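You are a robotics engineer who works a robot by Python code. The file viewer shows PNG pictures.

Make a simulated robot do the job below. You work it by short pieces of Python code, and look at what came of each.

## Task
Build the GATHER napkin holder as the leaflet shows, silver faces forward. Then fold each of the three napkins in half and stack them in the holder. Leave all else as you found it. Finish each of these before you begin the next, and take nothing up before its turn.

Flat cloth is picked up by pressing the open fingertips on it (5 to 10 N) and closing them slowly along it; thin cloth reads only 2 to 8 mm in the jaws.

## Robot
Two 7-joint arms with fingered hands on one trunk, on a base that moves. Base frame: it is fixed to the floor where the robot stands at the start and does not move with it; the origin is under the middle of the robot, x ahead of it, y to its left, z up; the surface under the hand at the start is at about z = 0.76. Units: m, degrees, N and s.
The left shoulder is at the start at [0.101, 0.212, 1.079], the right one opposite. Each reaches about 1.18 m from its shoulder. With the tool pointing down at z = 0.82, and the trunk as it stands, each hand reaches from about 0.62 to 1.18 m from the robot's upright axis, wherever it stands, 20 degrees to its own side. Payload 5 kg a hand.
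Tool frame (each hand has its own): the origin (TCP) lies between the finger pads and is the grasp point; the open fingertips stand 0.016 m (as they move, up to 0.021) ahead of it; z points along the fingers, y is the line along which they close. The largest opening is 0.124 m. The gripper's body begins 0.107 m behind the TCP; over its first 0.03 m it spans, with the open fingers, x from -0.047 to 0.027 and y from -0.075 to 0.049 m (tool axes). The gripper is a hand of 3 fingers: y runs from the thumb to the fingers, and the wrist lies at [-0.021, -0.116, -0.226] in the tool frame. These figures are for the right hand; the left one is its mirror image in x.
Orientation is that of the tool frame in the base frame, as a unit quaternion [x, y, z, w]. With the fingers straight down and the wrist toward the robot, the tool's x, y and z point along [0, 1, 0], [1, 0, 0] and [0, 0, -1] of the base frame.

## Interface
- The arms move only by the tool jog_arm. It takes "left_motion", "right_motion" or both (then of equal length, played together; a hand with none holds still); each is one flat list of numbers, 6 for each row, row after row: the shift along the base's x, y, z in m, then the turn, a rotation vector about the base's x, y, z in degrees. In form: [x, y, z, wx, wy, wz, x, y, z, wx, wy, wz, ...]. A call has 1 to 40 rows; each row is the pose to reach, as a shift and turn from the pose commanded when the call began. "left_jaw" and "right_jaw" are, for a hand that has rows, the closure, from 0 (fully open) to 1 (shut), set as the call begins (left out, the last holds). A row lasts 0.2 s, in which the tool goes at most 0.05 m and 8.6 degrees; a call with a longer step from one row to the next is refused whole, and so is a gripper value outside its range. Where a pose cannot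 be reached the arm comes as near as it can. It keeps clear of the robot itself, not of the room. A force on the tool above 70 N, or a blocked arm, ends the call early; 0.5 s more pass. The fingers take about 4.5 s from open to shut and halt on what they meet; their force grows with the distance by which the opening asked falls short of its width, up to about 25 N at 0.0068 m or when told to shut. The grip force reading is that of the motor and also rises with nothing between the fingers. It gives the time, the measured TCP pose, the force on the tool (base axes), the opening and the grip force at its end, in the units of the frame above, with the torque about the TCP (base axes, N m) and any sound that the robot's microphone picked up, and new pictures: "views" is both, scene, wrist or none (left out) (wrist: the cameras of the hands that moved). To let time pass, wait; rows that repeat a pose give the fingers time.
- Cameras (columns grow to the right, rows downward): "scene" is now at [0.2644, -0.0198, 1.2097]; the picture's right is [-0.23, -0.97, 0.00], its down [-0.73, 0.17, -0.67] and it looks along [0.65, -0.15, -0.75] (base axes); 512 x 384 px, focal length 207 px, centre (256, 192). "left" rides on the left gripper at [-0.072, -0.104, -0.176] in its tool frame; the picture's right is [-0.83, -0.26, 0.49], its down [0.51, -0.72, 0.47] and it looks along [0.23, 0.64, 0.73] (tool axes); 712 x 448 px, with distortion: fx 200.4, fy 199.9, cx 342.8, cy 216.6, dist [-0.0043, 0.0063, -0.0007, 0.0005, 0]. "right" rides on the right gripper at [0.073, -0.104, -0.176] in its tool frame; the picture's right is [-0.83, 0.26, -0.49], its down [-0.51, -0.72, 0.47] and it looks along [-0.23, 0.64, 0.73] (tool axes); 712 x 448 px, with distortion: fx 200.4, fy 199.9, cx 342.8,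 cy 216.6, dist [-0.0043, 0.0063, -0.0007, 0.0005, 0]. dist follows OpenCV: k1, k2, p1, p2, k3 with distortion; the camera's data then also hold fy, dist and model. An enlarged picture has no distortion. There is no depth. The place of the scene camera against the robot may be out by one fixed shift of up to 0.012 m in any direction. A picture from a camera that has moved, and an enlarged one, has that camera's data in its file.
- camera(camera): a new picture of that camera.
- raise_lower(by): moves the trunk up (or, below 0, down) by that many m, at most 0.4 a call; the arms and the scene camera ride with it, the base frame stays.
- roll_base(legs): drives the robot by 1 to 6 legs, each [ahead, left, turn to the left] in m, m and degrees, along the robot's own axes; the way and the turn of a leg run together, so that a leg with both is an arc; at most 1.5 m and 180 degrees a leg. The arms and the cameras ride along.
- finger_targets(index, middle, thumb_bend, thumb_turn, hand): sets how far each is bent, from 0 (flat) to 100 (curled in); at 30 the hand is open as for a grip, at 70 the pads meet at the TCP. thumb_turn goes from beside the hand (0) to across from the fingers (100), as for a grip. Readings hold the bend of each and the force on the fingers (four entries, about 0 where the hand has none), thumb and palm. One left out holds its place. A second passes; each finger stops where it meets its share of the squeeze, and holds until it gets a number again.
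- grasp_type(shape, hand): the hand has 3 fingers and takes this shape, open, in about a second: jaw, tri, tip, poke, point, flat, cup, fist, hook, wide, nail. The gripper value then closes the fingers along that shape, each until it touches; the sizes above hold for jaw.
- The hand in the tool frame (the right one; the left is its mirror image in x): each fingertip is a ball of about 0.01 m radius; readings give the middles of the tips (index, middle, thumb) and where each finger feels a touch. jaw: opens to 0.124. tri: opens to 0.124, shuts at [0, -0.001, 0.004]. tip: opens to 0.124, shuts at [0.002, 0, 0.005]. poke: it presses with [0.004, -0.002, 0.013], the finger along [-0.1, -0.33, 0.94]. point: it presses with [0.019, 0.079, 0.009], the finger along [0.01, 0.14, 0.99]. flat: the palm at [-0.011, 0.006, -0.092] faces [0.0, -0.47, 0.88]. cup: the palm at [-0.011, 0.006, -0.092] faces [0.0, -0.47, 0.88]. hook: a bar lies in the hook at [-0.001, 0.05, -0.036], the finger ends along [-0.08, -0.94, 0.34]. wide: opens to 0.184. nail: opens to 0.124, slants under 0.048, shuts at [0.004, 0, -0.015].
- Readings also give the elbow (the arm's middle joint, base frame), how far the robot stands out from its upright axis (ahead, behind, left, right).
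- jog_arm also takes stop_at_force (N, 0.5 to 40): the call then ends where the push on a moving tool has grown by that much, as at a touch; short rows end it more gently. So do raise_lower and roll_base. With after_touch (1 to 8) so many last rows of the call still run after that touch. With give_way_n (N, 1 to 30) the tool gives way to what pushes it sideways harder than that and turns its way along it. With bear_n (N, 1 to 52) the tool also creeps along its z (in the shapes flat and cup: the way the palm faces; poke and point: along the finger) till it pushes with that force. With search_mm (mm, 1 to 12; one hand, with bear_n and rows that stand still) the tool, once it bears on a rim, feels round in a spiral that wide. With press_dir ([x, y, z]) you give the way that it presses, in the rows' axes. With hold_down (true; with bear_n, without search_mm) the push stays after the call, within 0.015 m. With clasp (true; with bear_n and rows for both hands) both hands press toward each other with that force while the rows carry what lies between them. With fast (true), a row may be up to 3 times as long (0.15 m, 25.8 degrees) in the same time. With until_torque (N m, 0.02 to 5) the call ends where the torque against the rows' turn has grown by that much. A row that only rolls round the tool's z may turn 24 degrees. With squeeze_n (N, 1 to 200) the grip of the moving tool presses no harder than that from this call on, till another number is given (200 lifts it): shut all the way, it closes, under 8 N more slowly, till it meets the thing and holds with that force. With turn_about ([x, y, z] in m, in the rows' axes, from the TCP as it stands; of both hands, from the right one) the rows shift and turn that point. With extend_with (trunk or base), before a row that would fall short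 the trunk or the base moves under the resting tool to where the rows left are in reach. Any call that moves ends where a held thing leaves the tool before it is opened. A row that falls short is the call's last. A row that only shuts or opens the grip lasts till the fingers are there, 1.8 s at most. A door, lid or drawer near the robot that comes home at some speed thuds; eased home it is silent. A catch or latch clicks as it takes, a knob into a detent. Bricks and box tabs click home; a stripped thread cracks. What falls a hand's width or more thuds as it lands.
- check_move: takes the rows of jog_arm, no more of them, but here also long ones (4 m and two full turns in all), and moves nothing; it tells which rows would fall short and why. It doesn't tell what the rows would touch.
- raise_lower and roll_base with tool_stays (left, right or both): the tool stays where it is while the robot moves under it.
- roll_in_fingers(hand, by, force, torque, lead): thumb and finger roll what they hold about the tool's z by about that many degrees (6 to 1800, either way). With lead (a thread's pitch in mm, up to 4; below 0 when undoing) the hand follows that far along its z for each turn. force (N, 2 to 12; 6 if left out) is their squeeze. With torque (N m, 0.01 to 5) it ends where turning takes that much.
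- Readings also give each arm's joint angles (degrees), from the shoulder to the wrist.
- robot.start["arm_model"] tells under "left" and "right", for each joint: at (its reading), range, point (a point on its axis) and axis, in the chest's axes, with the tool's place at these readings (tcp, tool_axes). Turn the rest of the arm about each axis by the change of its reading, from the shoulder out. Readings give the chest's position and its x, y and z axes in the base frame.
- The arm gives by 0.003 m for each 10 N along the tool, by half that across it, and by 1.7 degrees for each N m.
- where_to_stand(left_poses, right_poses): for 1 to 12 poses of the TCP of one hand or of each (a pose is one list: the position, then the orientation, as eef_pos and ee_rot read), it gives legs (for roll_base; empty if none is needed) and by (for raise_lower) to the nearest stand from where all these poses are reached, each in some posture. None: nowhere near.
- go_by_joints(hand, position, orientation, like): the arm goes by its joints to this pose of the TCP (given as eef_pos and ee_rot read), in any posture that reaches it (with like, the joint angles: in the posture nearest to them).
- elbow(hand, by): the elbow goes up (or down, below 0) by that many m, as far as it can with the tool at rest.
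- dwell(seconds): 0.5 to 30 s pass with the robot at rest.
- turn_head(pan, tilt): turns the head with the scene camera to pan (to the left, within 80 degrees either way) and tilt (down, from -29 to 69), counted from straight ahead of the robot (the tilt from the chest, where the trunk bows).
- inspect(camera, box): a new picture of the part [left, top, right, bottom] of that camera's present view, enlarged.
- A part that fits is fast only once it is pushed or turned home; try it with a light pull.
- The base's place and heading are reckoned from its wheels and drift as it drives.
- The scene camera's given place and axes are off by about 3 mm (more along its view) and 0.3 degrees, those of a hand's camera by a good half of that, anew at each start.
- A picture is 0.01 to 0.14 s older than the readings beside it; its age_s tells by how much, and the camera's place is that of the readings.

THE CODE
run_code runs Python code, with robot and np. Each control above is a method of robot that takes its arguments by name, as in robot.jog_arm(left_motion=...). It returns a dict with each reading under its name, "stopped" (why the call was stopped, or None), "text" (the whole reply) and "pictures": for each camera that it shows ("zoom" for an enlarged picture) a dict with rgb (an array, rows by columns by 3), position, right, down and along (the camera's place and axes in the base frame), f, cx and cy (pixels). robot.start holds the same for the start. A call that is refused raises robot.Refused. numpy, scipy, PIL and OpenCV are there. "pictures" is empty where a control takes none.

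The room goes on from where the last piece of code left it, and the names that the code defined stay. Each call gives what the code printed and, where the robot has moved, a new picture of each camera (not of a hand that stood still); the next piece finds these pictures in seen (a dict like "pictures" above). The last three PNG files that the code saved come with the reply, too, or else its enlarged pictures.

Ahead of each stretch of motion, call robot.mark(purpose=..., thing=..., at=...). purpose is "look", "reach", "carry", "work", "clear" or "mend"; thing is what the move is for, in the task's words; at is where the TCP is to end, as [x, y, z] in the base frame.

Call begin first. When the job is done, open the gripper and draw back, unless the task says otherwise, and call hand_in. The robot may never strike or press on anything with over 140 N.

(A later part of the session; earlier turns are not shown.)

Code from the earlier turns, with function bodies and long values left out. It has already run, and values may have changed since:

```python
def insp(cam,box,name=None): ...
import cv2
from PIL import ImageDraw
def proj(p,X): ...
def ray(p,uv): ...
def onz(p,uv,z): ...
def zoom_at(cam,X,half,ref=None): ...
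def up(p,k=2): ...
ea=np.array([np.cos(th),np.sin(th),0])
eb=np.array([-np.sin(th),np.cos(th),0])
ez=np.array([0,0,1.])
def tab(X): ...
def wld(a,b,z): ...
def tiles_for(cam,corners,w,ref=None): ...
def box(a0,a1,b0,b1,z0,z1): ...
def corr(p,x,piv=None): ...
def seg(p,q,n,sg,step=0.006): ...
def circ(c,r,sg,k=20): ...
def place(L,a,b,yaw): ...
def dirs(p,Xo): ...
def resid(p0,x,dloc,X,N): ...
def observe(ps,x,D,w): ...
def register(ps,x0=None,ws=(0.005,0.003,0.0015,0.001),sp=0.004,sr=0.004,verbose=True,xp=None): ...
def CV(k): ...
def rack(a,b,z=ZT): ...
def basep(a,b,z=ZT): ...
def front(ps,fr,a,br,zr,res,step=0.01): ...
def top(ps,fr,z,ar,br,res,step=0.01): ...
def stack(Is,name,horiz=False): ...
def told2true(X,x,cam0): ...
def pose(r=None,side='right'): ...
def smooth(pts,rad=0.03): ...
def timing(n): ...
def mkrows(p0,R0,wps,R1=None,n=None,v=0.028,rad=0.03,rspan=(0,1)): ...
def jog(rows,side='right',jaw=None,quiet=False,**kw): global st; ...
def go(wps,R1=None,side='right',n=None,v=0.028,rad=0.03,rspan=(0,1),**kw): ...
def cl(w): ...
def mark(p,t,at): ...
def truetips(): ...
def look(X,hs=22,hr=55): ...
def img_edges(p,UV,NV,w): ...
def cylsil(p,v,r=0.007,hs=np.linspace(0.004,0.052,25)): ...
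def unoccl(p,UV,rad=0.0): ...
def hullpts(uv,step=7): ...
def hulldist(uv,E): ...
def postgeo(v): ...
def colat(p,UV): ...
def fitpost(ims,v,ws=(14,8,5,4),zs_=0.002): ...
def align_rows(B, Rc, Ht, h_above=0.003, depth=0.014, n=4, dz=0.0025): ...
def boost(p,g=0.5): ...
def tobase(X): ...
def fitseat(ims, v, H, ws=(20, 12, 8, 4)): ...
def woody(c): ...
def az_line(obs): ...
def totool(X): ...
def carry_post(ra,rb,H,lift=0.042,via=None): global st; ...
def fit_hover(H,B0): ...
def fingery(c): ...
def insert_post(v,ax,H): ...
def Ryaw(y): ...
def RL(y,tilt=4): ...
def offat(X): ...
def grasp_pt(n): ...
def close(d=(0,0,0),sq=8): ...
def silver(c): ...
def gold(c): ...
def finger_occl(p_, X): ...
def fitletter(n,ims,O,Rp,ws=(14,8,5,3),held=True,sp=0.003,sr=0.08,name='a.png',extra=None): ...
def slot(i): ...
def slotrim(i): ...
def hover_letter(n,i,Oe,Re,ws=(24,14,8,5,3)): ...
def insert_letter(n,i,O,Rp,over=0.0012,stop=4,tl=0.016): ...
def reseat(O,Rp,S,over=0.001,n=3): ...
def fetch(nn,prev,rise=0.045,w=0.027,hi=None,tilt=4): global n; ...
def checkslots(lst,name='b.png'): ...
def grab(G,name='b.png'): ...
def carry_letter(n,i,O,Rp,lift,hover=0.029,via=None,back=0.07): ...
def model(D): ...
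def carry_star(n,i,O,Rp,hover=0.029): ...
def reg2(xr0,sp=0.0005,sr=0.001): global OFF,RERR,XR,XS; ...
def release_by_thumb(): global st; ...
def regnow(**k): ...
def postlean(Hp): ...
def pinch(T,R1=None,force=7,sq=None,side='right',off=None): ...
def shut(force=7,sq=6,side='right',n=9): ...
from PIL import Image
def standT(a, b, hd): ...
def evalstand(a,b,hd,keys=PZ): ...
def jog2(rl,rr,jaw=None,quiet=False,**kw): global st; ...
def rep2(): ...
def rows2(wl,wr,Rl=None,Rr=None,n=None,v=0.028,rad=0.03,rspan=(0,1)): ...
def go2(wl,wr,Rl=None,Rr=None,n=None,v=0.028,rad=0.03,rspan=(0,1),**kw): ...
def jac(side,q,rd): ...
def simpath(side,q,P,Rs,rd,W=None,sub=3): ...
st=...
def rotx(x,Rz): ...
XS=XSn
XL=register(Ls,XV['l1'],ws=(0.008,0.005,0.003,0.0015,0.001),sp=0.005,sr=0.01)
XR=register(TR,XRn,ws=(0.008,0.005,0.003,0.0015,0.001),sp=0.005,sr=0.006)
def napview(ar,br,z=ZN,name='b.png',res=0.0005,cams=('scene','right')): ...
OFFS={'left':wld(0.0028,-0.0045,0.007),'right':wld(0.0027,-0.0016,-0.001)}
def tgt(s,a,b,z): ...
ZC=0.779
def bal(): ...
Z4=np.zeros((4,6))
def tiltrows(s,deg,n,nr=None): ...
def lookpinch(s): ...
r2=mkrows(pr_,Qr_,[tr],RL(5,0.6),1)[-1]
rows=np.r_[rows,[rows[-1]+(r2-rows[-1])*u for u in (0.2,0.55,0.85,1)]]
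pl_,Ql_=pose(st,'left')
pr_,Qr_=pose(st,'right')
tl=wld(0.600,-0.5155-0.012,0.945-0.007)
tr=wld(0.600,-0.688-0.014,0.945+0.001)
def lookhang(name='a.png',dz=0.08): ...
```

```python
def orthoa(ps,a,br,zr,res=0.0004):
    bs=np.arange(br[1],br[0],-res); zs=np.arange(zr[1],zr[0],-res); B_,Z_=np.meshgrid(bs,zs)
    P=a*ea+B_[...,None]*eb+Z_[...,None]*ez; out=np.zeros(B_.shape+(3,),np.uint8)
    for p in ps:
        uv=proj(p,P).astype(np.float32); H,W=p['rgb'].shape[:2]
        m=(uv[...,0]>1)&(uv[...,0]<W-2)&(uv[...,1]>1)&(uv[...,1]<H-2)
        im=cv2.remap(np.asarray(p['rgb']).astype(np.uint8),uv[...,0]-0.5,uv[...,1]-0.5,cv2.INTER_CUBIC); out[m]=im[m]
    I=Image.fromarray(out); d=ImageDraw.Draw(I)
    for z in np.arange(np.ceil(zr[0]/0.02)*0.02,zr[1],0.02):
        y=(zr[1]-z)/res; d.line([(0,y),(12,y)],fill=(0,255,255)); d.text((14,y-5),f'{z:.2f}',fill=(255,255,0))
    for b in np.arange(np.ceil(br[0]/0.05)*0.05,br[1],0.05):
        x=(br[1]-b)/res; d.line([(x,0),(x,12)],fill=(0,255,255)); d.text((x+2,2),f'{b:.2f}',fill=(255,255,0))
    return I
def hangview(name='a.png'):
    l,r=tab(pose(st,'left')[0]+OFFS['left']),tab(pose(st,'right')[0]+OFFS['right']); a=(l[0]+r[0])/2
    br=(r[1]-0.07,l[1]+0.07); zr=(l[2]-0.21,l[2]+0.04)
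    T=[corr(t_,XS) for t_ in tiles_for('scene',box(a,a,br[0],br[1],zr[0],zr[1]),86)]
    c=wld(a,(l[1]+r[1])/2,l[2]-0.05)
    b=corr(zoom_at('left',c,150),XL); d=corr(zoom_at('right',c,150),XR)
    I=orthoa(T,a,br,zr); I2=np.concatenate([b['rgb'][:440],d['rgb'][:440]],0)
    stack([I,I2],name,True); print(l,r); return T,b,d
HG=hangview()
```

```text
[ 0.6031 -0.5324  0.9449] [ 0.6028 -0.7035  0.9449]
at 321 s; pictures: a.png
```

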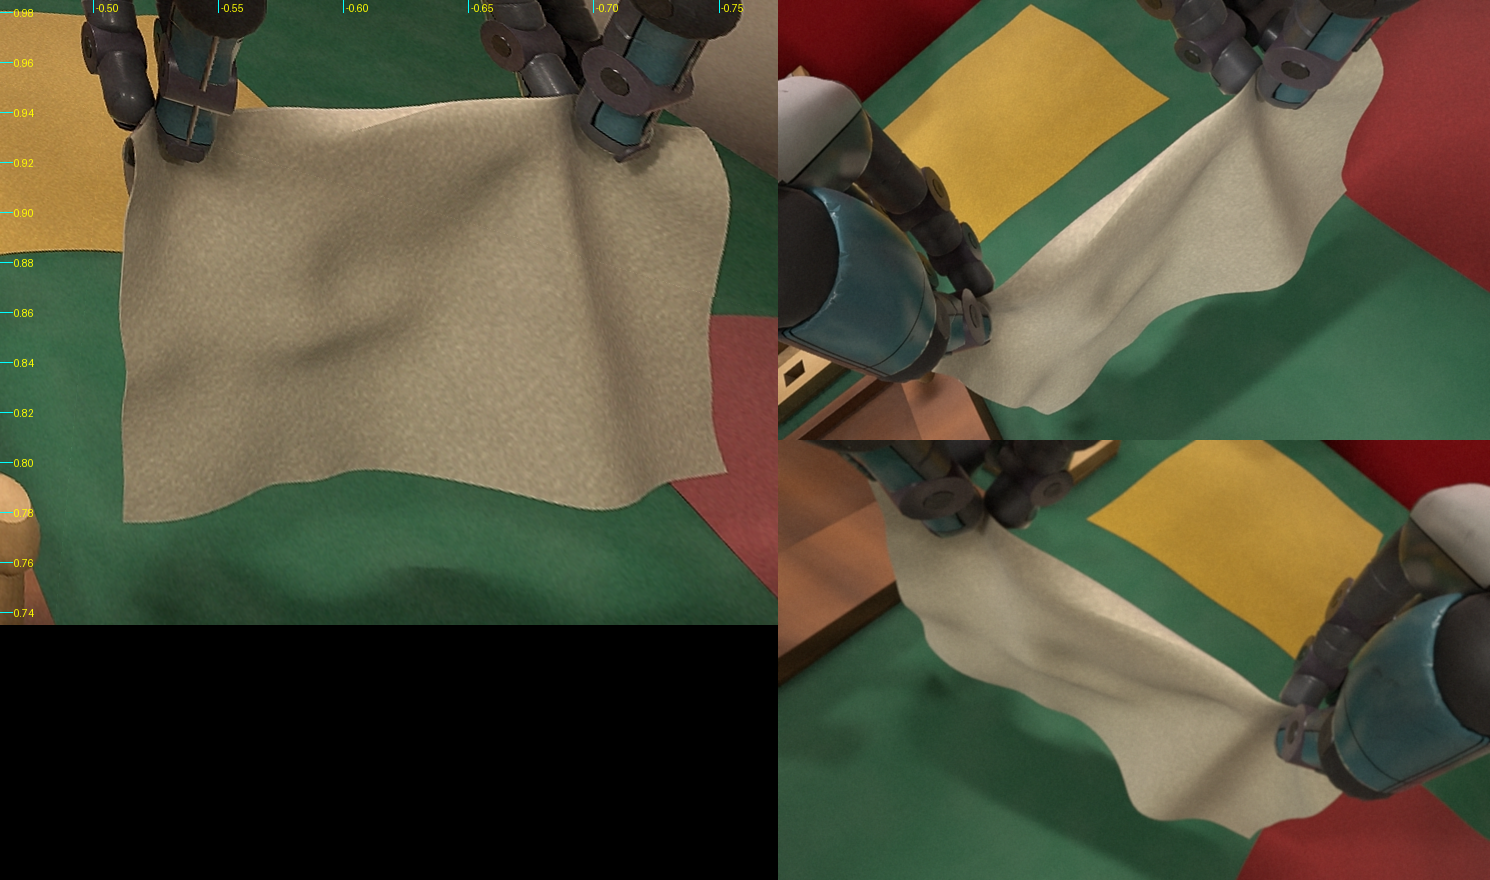

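```python
BL,BR=-0.5324,-0.7035
def both(path,bl=None,br=None):
    bl=BL if bl is None else bl; br=BR if br is None else br
    return [tgt('left',a,bl,z) for a,z in path],[tgt('right',a,br,z) for a,z in path]
E=0.625
wl,wr=both([(E,0.935),(E,0.916),(E-0.045,0.893),(E-0.05,0.878),(E,0.874)])
mark('work','cream napkin',wr[-1])
go2(wl,wr,n=18,rad=0.012)
HG=hangview()
```

```text
t 325.4 stop None base [-0.0296, -0.1988, -2.8] chest [-0.0047 -0.2082  1.0894]
  l [ 0.6219 -0.5279  0.8669] yaw -10.0 fingersdown 0.48 roll 0.2 F [-0.1  0.7 -0.2] Tx -0.06 w 0.0 g 25.1 el [ 0.56 -0.05  1.02] [119, 19, -79, 101, 47, -98, 84]
  r [ 0.6227 -0.702   0.8743] yaw 4.8 fingersdown 0.64 roll 0.1 F [-0.2 -0.   0.2] Tx -0.01 w 0.0 g 25.1 el [ 0.1  -0.85  0.98] [105, 53, -58, 98, 69, -72, 16]
[ 0.6247 -0.5324  0.8739] [ 0.6254 -0.7036  0.8733]
at 326 s; pictures: scene, right, left, a.png
```

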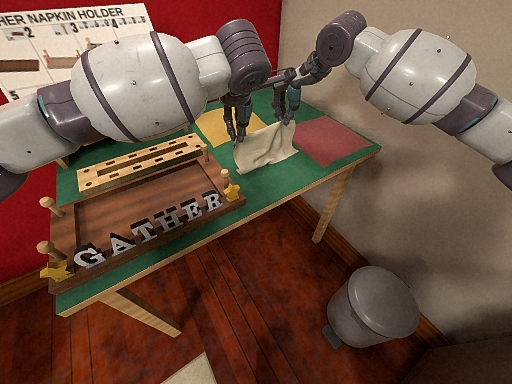

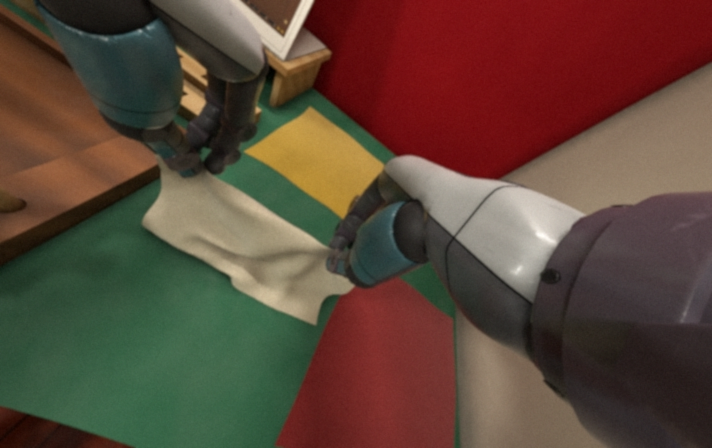

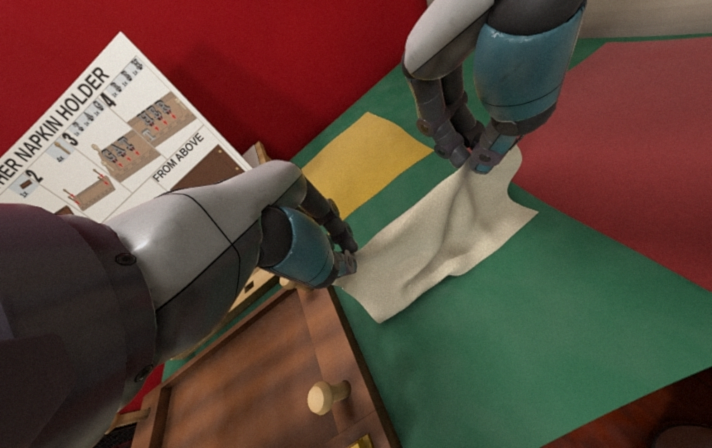

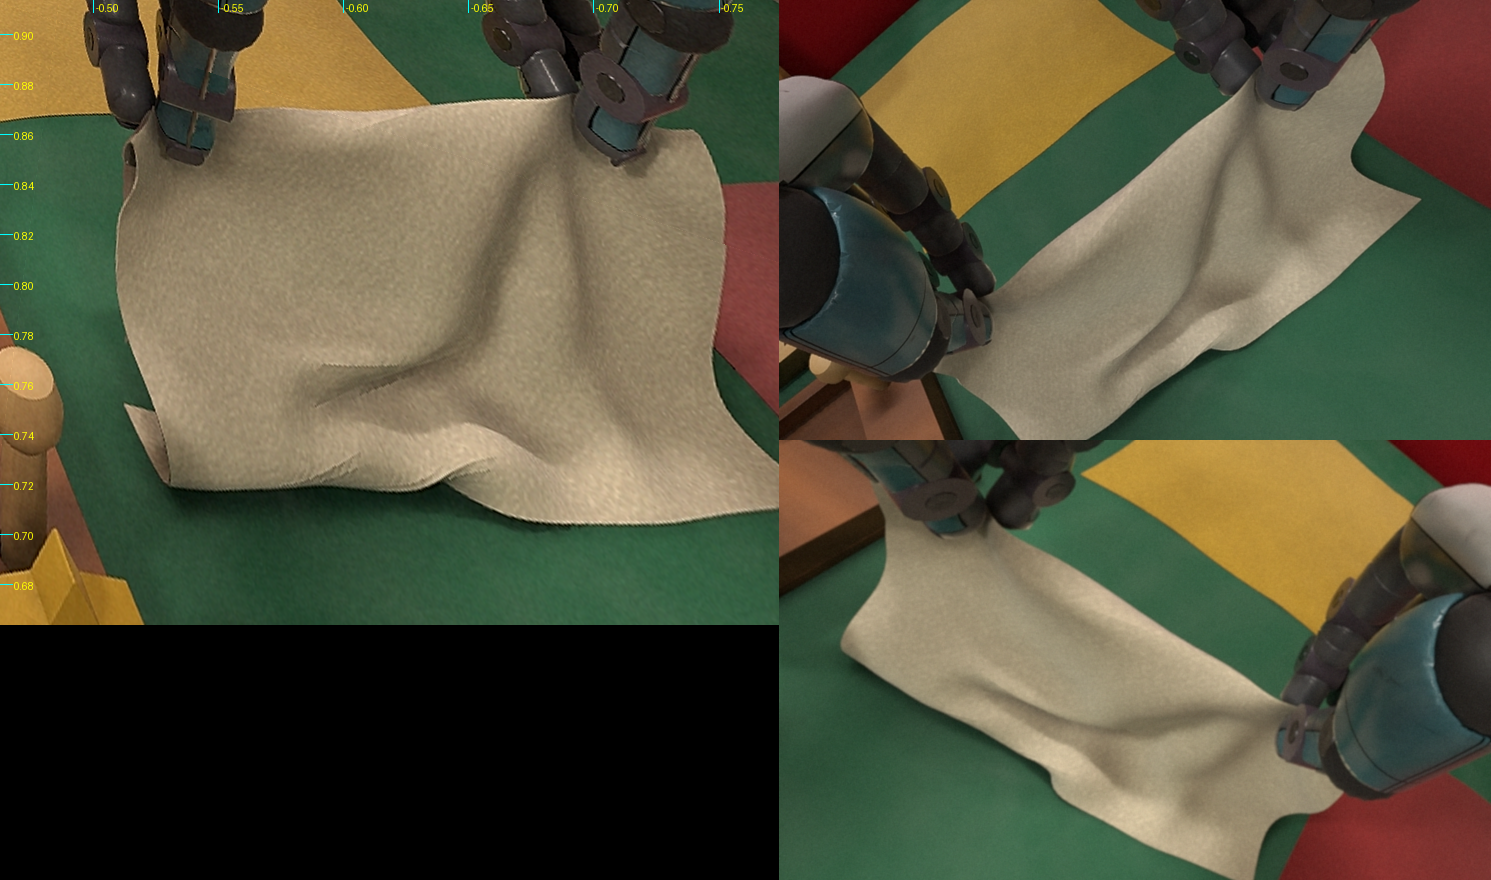

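```python
wl,wr=both([(0.66,0.915),(0.705,0.935),(0.705,0.925),(0.655,0.903),(0.60,0.884),(0.565,0.874)])
mark('mend','cream napkin',wr[-1])
go2(wl,wr,n=22,rad=0.012)
HG=hangview()
```

```text
t 330.5 stop None base [-0.0296, -0.1989, -2.8] chest [-0.0049 -0.2083  1.0895]
  l [ 0.5628 -0.5277  0.867 ] yaw -10.0 fingersdown 0.32 roll 0.0 F [0.1 0.5 0.2] Tx 0.02 w 0.0 g 25.1 el [ 0.55 -0.06  1.02] [119, 18, -80, 108, 48, -103, 90]
  r [ 0.5616 -0.702   0.8751] yaw 4.8 fingersdown 0.57 roll 0.0 F [-0.1 -0.2  0. ] Tx 0.01 w 0.0 g 24.3 el [ 0.04 -0.87  0.99] [103, 60, -56, 108, 70, -71, 19]
[ 0.5656 -0.5322  0.874 ] [ 0.5643 -0.7036  0.8741]
at 331 s; pictures: scene, right, left, a.png
```

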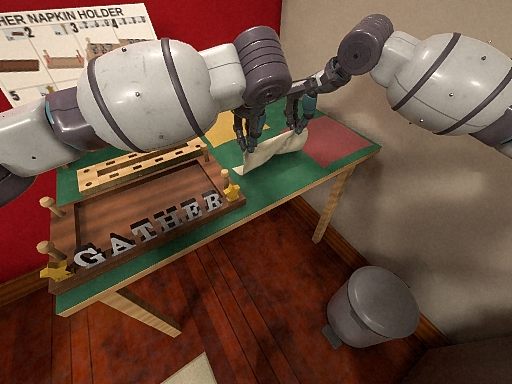

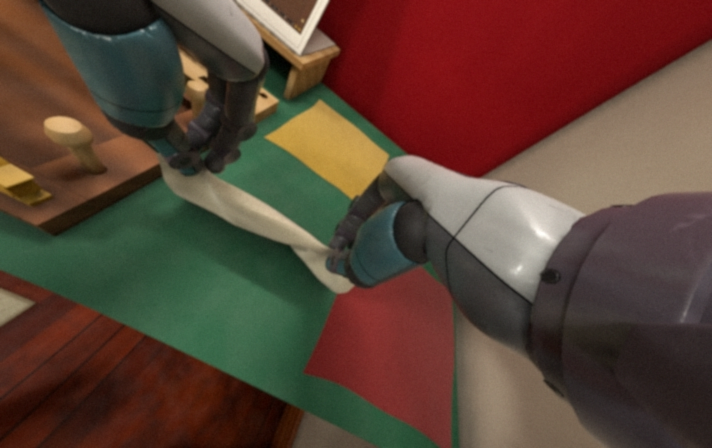

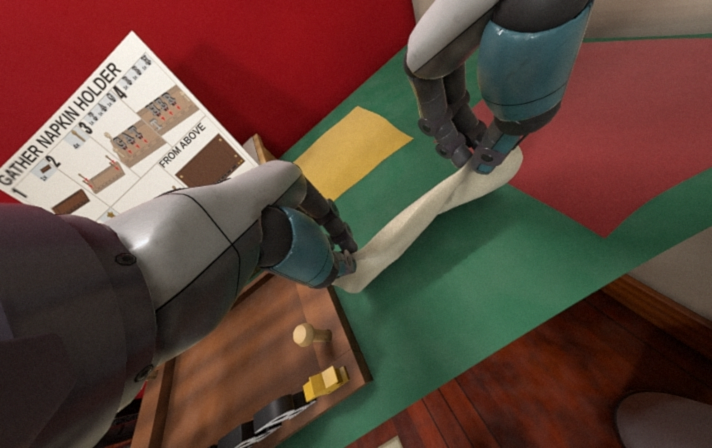

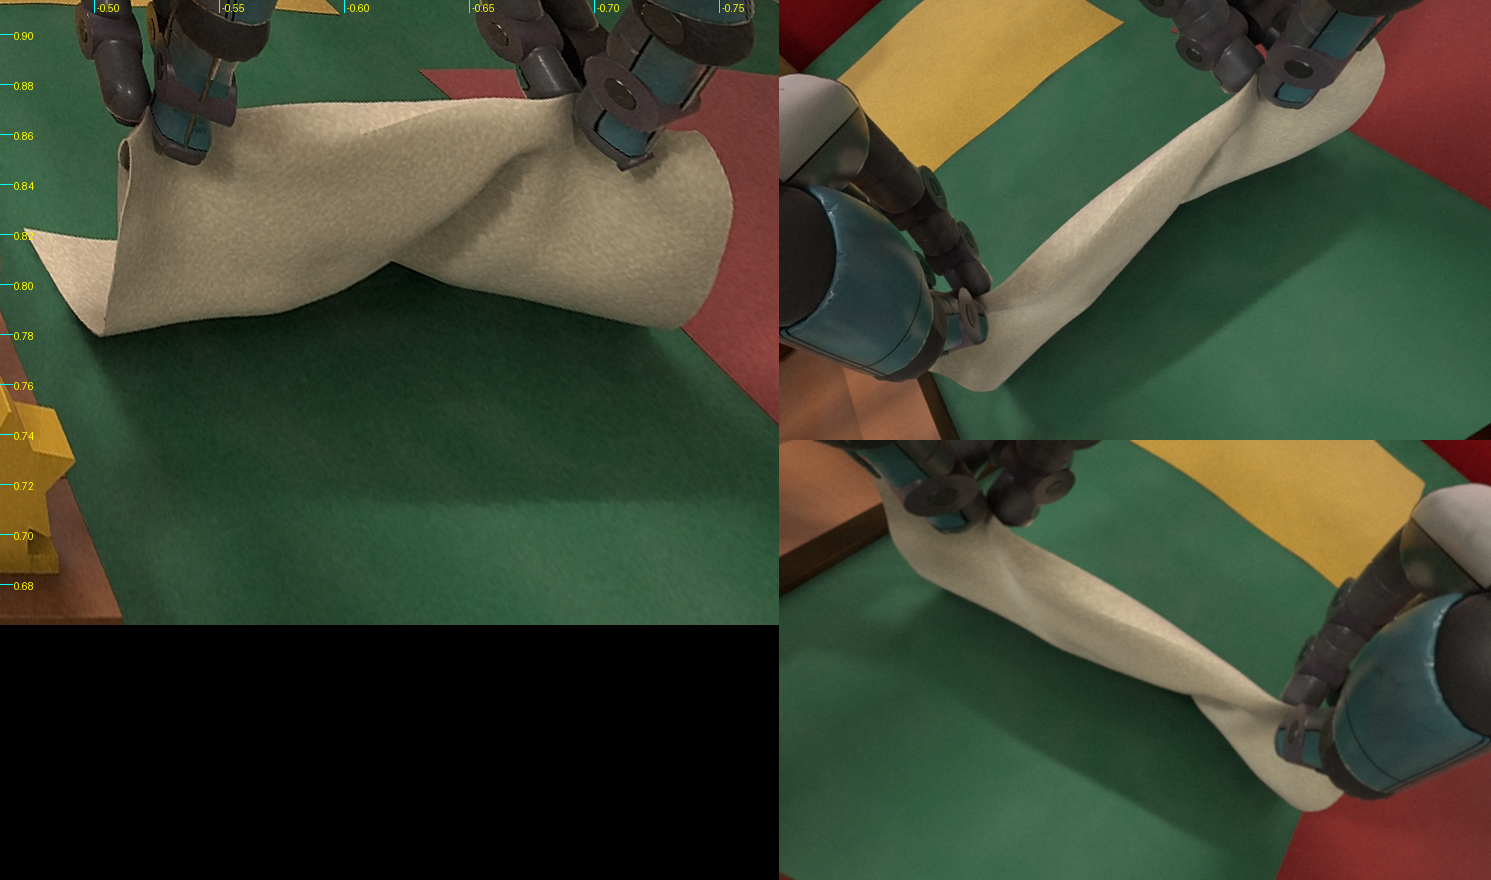

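```python
pL=[(0.645,0.868),(0.645,0.866),(0.605,0.846),(0.572,0.822),(0.552,0.80),(0.543,0.786)]
pR=[(0.635,0.876),(0.635,0.874),(0.595,0.853),(0.562,0.827),(0.540,0.802),(0.531,0.786)]
wl=[tgt('left',a,BL,z) for a,z in pL]; wr=[tgt('right',a,BR,z) for a,z in pR]
mark('work','cream napkin',wr[-1])
r1=rows2(wl[:1],wr[:1],n=8)
(pl_,Ql_),(pr_,Qr_)=pose(st,'left'),pose(st,'right')
r2l=mkrows(wl[0],Ql_,wl[1:],None,16,rad=0.012); r2l[:,:3]+=wl[0]-pl_
r2r=mkrows(wr[0],Qr_,wr[1:],None,16,rad=0.012); r2r[:,:3]+=wr[0]-pr_
jog2(np.r_[r1[0],r2l],np.r_[r1[1],r2r])
napview((0.44,0.74),(-0.79,-0.45),name='b.png',cams=('scene','left','right'),res=0.00055)
```

```text
t 336.0 stop None base [-0.0296, -0.1989, -2.8] chest [-0.0052 -0.2083  1.0899]
  l [ 0.5395 -0.5283  0.7807] yaw -10.0 fingersdown 0.16 roll 0.0 F [0.5 1.1 2.3] Tx -0.02 w 0.0 g 24.8 el [ 0.55 -0.06  0.97] [113, 18, -84, 109, 41, -100, 94]
  r [ 0.5282 -0.7022  0.7868] yaw 5.0 fingersdown 0.41 roll -0.0 F [-0.3 -0.3  0.4] Tx -0.01 w 0.0 g 25.0 el [ 0.   -0.88  0.97] [94, 64, -58, 111, 66, -62, 21]
at 337 s; pictures: scene, right, left, b.png
```

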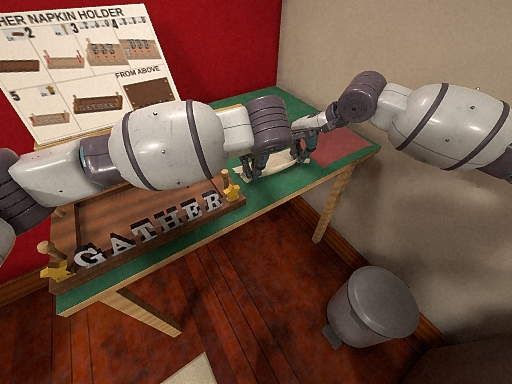

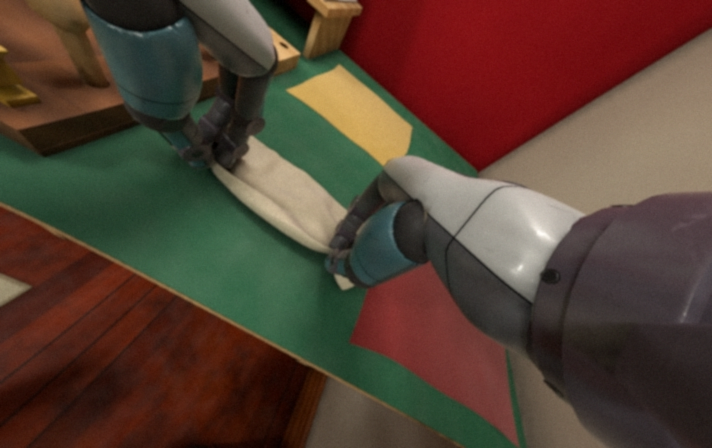

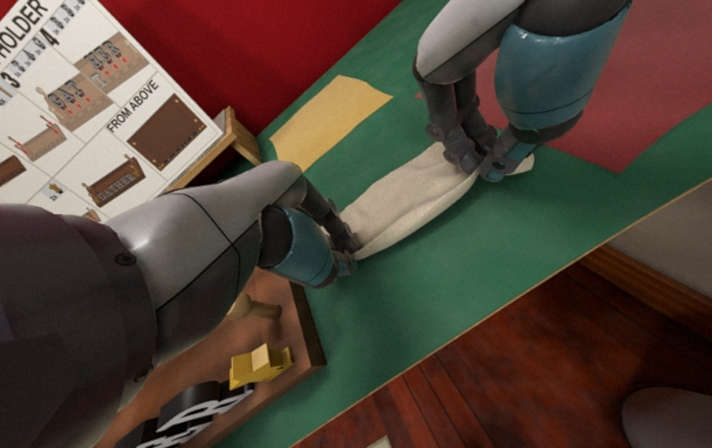

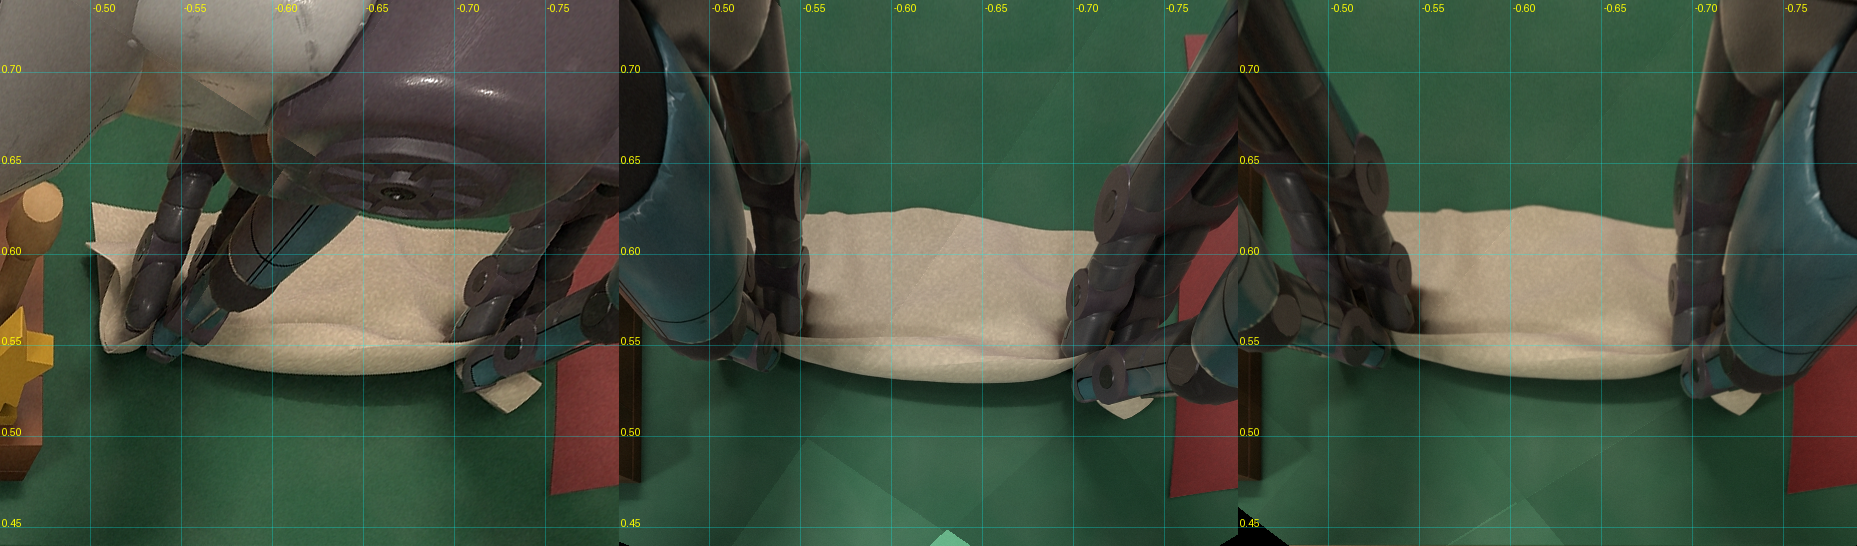

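```python
A=[up(zoom_at('scene',wld(0.57,-0.51,0.77),28),1.39)['rgb'],up(zoom_at('scene',wld(0.55,-0.72,0.77),28),1.39)['rgb']]
B=[zoom_at('right',wld(0.56,-0.55,0.77),70)['rgb'],zoom_at('left',wld(0.55,-0.70,0.77),70)['rgb']]
Image.fromarray(np.concatenate([np.concatenate([a[:530,:710] for a in A],1),np.concatenate([b[:445,:710] for b in B],1)],0)).save('a.png')
```

```text
at 339 s; pictures: a.png
```

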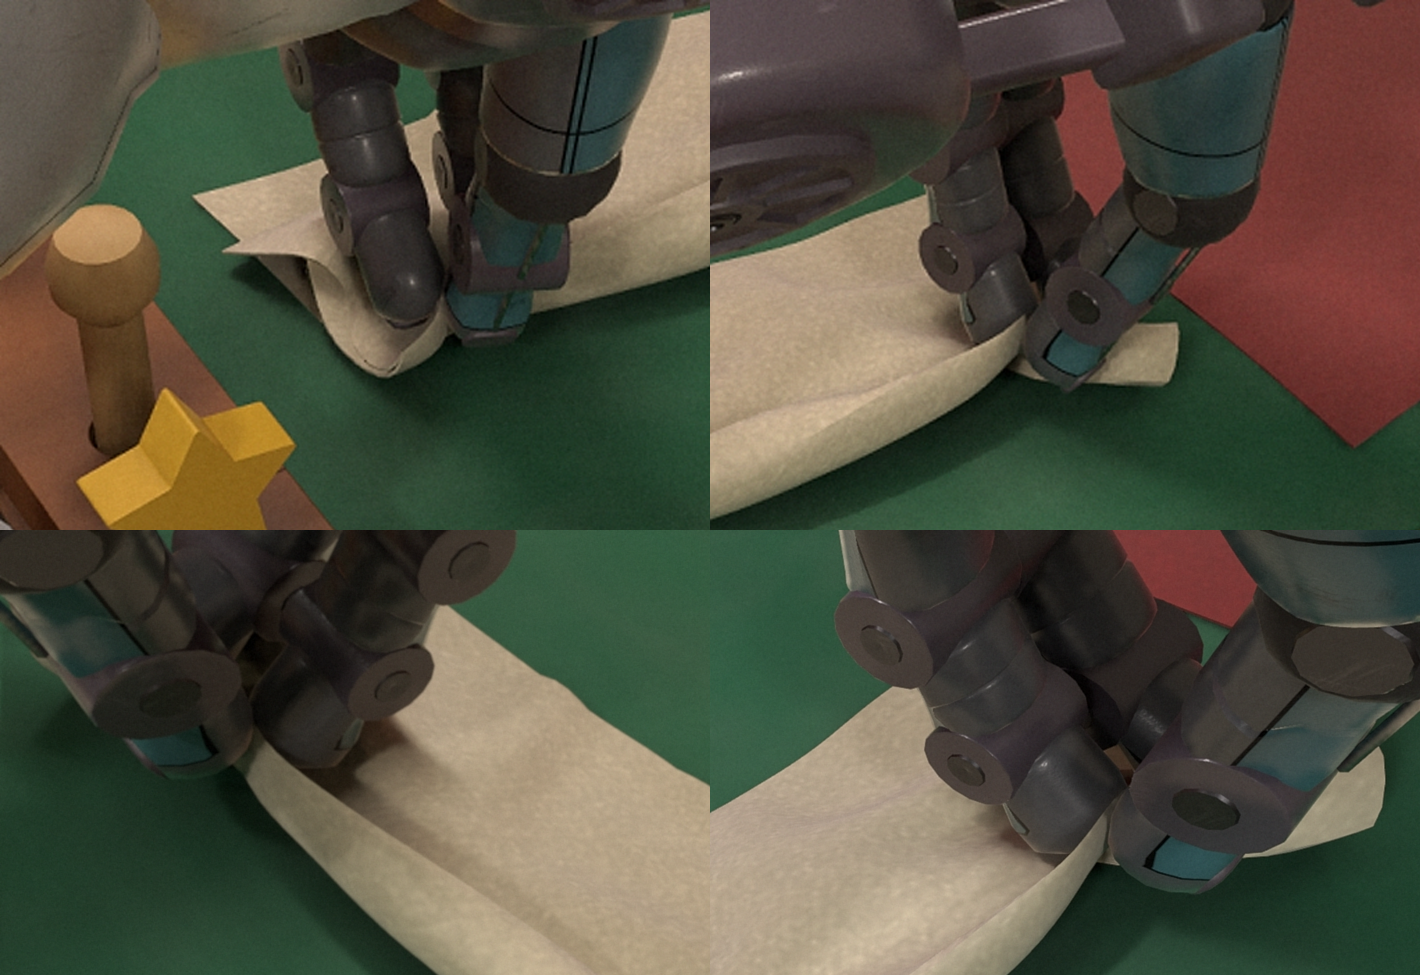

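```python
a=insp('scene',[340,255,512,384]); 
Image.fromarray(a['rgb']).resize((1024,768)).point(lambda v:min(255,int(255*(v/255)**0.6))).save('a.png'); BXp=a
print(tab(a['position']))
for uv in [(0,0),(511,0),(511,383),(256,383)]:
    d=ray(a,uv); print(uv,tab(a['position']+d*(-1.03-tab(a['position'])[1])/(d@eb)),tab(onz(a,uv,0)))
```

```text
[ 0.1581 -0.2867  1.2093]
(0, 0) [ 0.3517 -1.03   -0.0082] [ 0.3504 -1.025   0.    ]
(511, 0) [-0.0149 -1.03    0.6572] [-0.2208 -1.9148  0.    ]
(511, 383) [-0.3394 -1.03    0.2226] [-0.4517 -1.1977  0.    ]
(256, 383) [-0.3499 -1.03   -0.284 ] [-0.2533 -0.8886 -0.    ]
at 342 s; pictures: a.png
```

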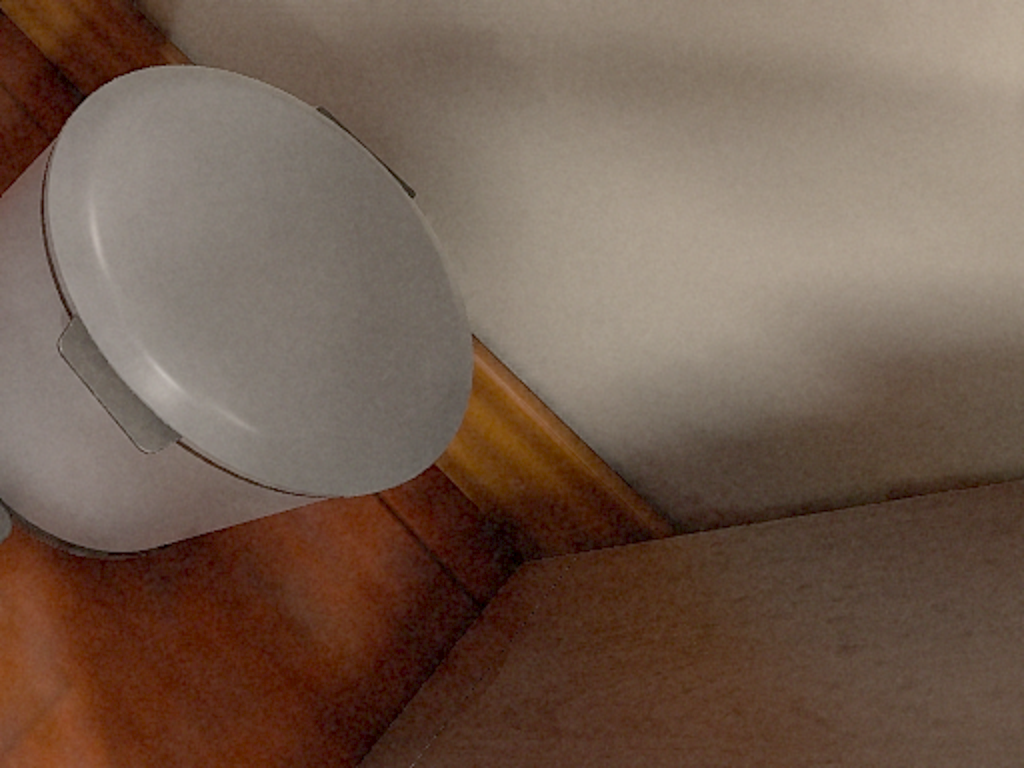

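```python
for uv in [(262,281),(180,383)]: print(tab(onz(BXp,uv,0)))
P0_=onz(BXp,(262,281),0); d=ray(BXp,(511,240)); c=BXp['position']
t=(P0_-c)[:2]@d[:2]/(d[:2]@d[:2]); print(tab(c+t*d))
for uv in [(200,250),(337,267)]: print(tab(onz(BXp,uv,0)),tab(onz(BXp,uv,0.09)))
```

```text
[-0.1943 -1.014   0.    ]
[-0.1941 -0.7965  0.    ]
[-0.1937 -1.0143  0.4246]
[-0.1188 -0.9701  0.    ] [-0.0982 -0.9192  0.09  ]
[-0.249  -1.1319  0.    ] [-0.2187 -1.069   0.09  ]
at 342 s; pictures: none, as the robot has not moved
```

```python
wl=[tgt('left',a,BL,z) for a,z in [(0.53,0.803),(0.50,0.80),(0.488,0.785)]]
wr=[tgt('right',a,BR,z) for a,z in [(0.52,0.803),(0.498,0.80),(0.488,0.785)]]
mark('work','cream napkin',wr[-1])
go2(wl,wr,n=8,rad=0.01)
napview((0.43,0.70),(-0.79,-0.45),name='b.png',cams=('scene','left','right'),res=0.00055)
```

```text
t 343.9 stop None base [-0.0296, -0.1989, -2.8] chest [-0.0046 -0.2083  1.0908]
  l [ 0.4851 -0.5277  0.7766] yaw -10.0 fingersdown 0.32 roll 0.0 F [0.1 0.4 0.3] Tx 0.04 w 0.0 g 25.2 el [ 0.54 -0.08  0.96] [112, 16, -85, 114, 41, -105, 99]
  r [ 0.4863 -0.7019  0.7861] yaw 5.0 fingersdown 0.51 roll -0.1 F [ 0.1 -0.3  0.5] Tx 0.01 w 0.0 g 24.9 el [-0.04 -0.88  0.98] [93, 69, -58, 117, 66, -60, 22]
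at 345 s; pictures: scene, right, left, b.png
```

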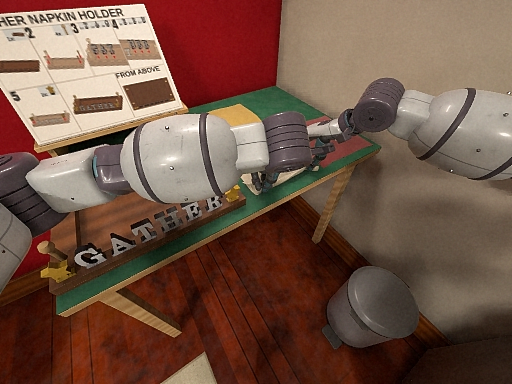

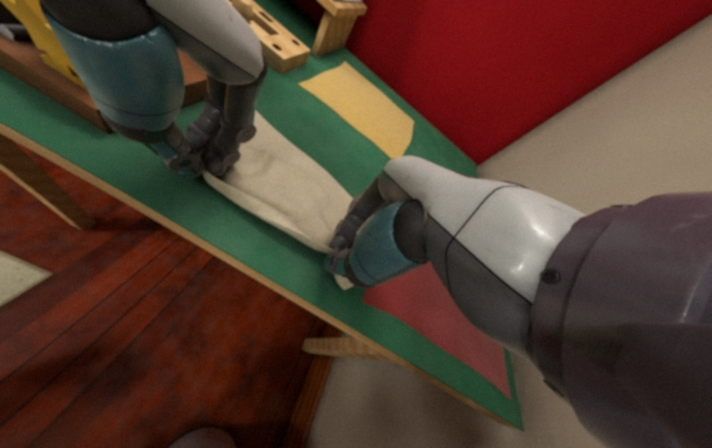

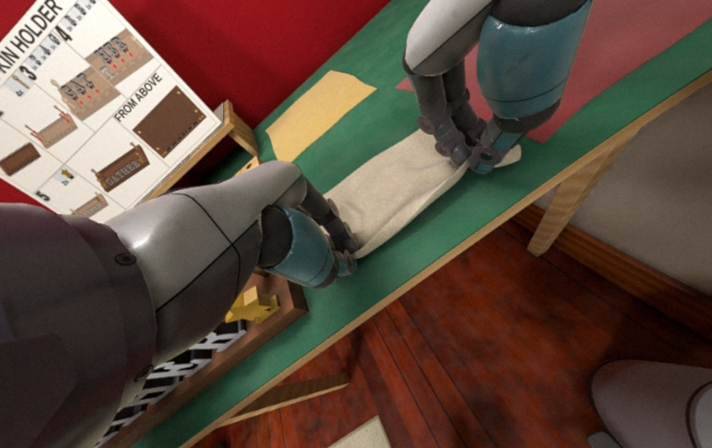

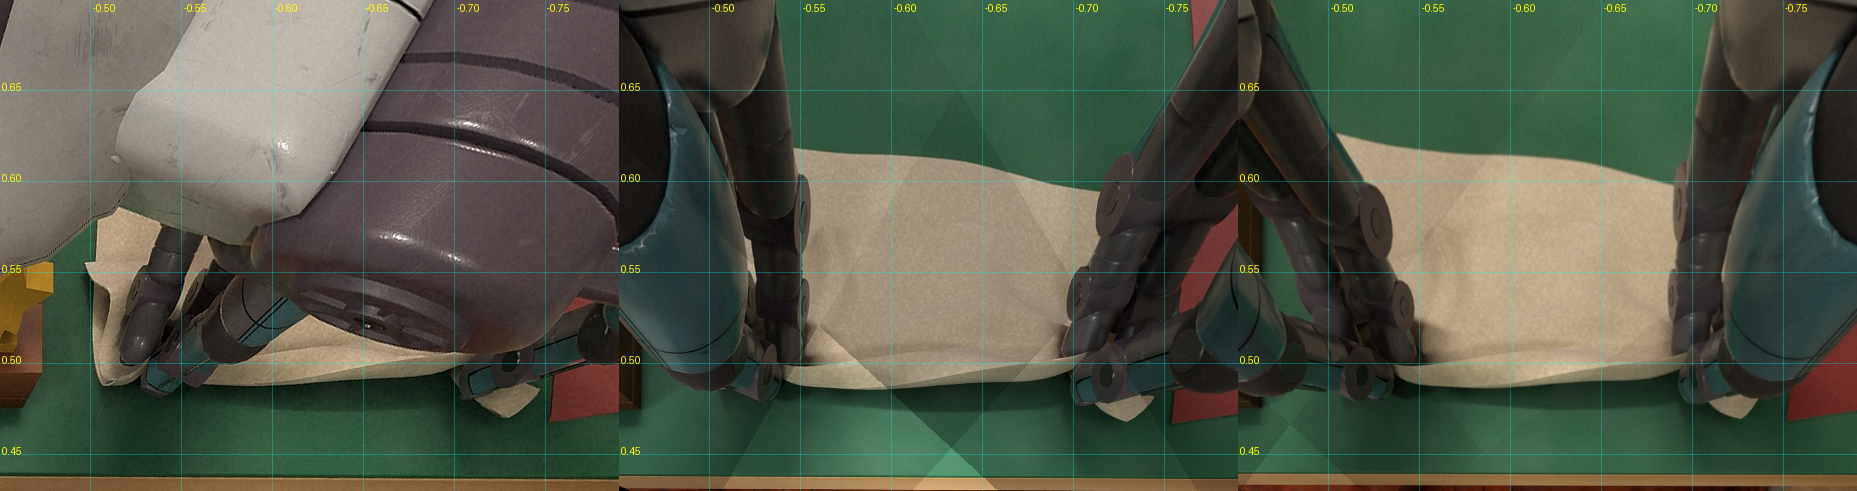

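```python
wl=[tgt('left',0.488,BL,0.82),tgt('left',0.53,BL,0.85)]; wr=[tgt('right',0.488,BR,0.82),tgt('right',0.53,BR,0.85)]
mark('clear','cream napkin',wr[-1])
a_,b_=rows2(wl,wr,n=7,rad=0.02)
jog2(np.r_[np.zeros((4,6)),a_],np.r_[np.zeros((4,6)),b_],jaw=cl(0.04))
napview((0.43,0.70),(-0.79,-0.45),name='b.png',cams=('scene','left','right'),res=0.00055)
```

```text
t 348.4 stop None base [-0.0296, -0.1988, -2.8] chest [-0.0048 -0.2081  1.0905]
  l [ 0.5274 -0.5278  0.8434] yaw -10.0 fingersdown 0.32 roll 0.0 F [0.1 0.8 0.2] Tx 0.0 w 0.0395 g 0.0 el [ 0.55 -0.07  1.02] [119, 17, -83, 111, 48, -103, 96]
  r [ 0.5268 -0.7015  0.8512] yaw 5.0 fingersdown 0.57 roll 0.0 F [-0.2 -0.3 -0.1] Tx -0.04 w 0.0398 g 0.1 el [ 0.01 -0.88  0.99] [99, 64, -56, 112, 70, -68, 21]
at 348 s; pictures: scene, right, left, b.png
```

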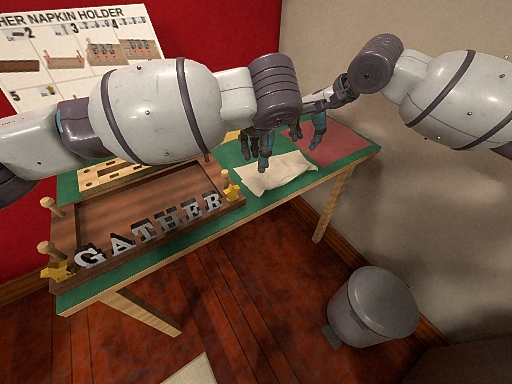

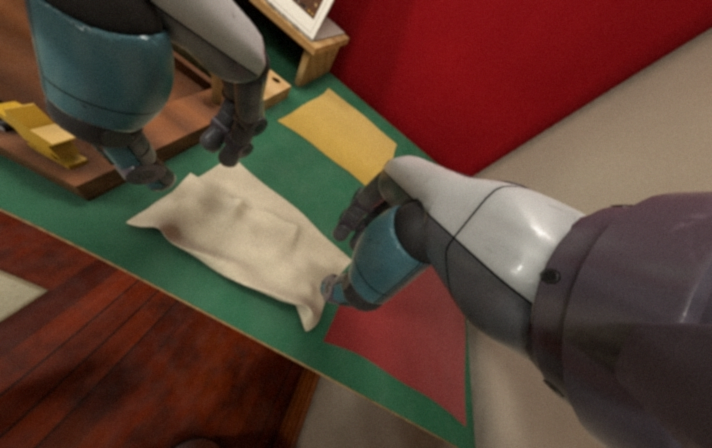

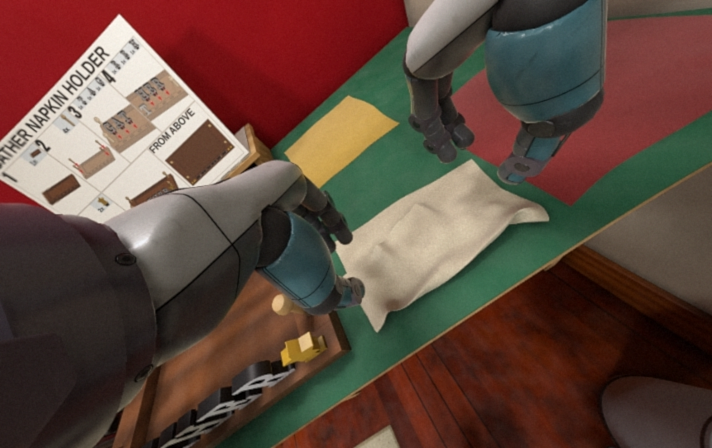

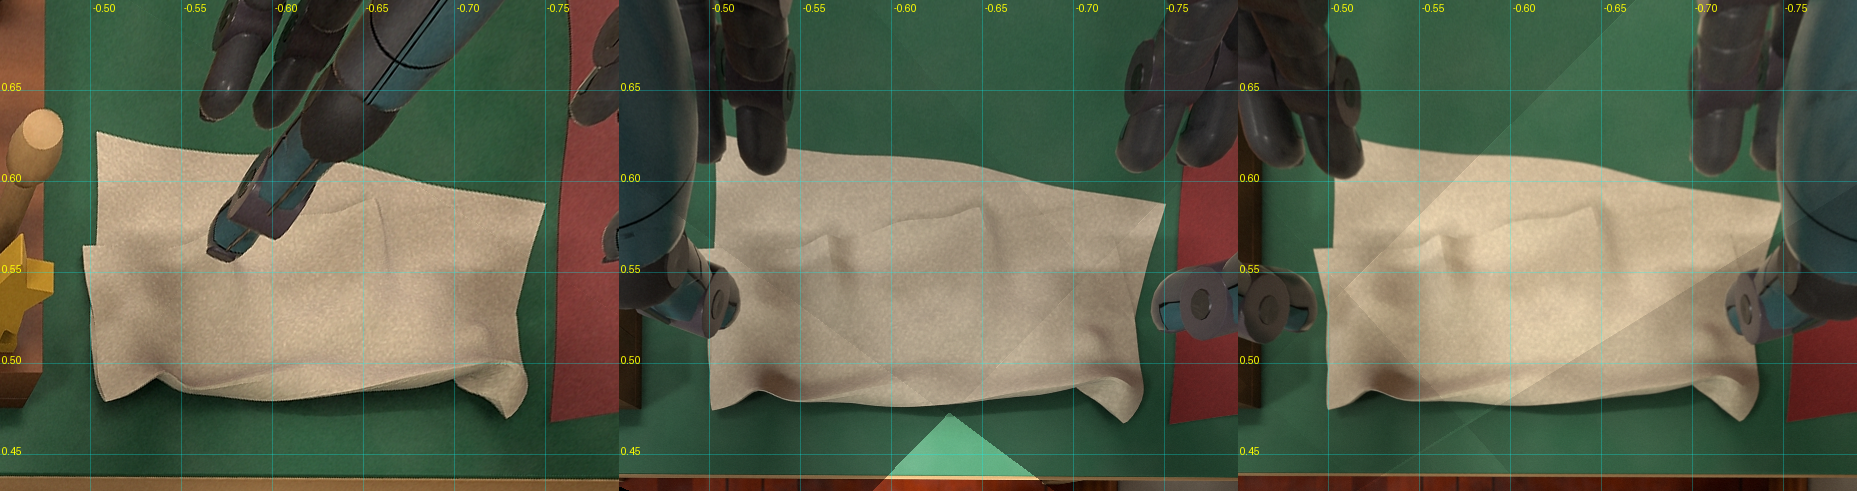

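```python
Rf=RL(-8,-2.0)
def tcp_for_tip(s,R,tip,a,b,z):   # told TCP such that the tool point `tip` is at true (a,b,z)
    return wld(a,b,z)-R.apply(tip)-OFFS[s]
tipL=np.array([0.0035,0.072,0.0155])
t0=tcp_for_tip('left',Rf,tipL,0.548,-0.527,0.766)
print(tab(t0))
mark('mend','cream napkin',t0)
pl_,_=pose(st,'left')
go([t0+[0,0,0.035],t0],Rf,side='left',n=15,jaw=0.0,quiet=True); rep2()
jog(Z4[:3],'left',bear_n=2.5,press_dir=[0,0,-1],quiet=True); rep2(); bal()
napview((0.43,0.70),(-0.79,-0.45),name='b.png',cams=('scene','left','right'),res=0.00055)
```

```text
[ 0.474 -0.516  0.777]
t 351.7 stop None base [-0.0296, -0.1988, -2.8] chest [-0.0049 -0.2083  1.0903]
  l [ 0.4743 -0.516   0.7772] yaw -8.1 fingersdown 1.63 roll -0.0 F [0.2 0.5 0.3] Tx 0.04 w 0.1158 g 0.1 el [ 0.55 -0.08  1.  ] [117, 16, -90, 116, 47, -103, 106]
  r [ 0.5265 -0.7015  0.851 ] yaw 5.0 fingersdown 0.57 roll 0.0 F [ 0.1 -0.3  0.2] Tx 0.04 w 0.0398 g 0.0 el [ 0.01 -0.88  0.99] [99, 64, -56, 112, 70, -68, 21]
t 352.5 stop None base [-0.0296, -0.1989, -2.8] chest [-0.0051 -0.2082  1.0904]
  l [ 0.4744 -0.5161  0.7752] yaw -8.0 fingersdown 1.45 roll 0.1 F [0.2 0.5 1.7] Tx -0.02 w 0.1155 g 0.0 el [ 0.55 -0.08  1.  ] [117, 16, -90, 116, 47, -103, 106]
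  r [ 0.5263 -0.7015  0.8511] yaw 5.0 fingersdown 0.57 roll 0.0 F [ 0.  -0.3  0.2] Tx 0.02 w 0.0398 g 0.1 el [ 0.01 -0.88  0.99] [99, 64, -56, 112, 70, -68, 21]
   left Fz 1.7 cop x,y mm -54 10 [[-0.0088, 0.0708, 0.0041], [0.0162, 0.0721, 0.0049], [0.0002, -0.0717, 0.0016]] [0.1, 0.0, 0.1, 0.1, 0.1, 0.1]
   right Fz 0.2 cop x,y mm 77 -34 [[0.0078, 0.0304, 0.0044], [-0.0164, 0.0305, 0.005], [-0.0004, -0.0305, 0.0036]] [0.0, 0.0, 0.0, 0.0, 0.0, 0.1]
at 353 s; pictures: scene, left, b.png
```

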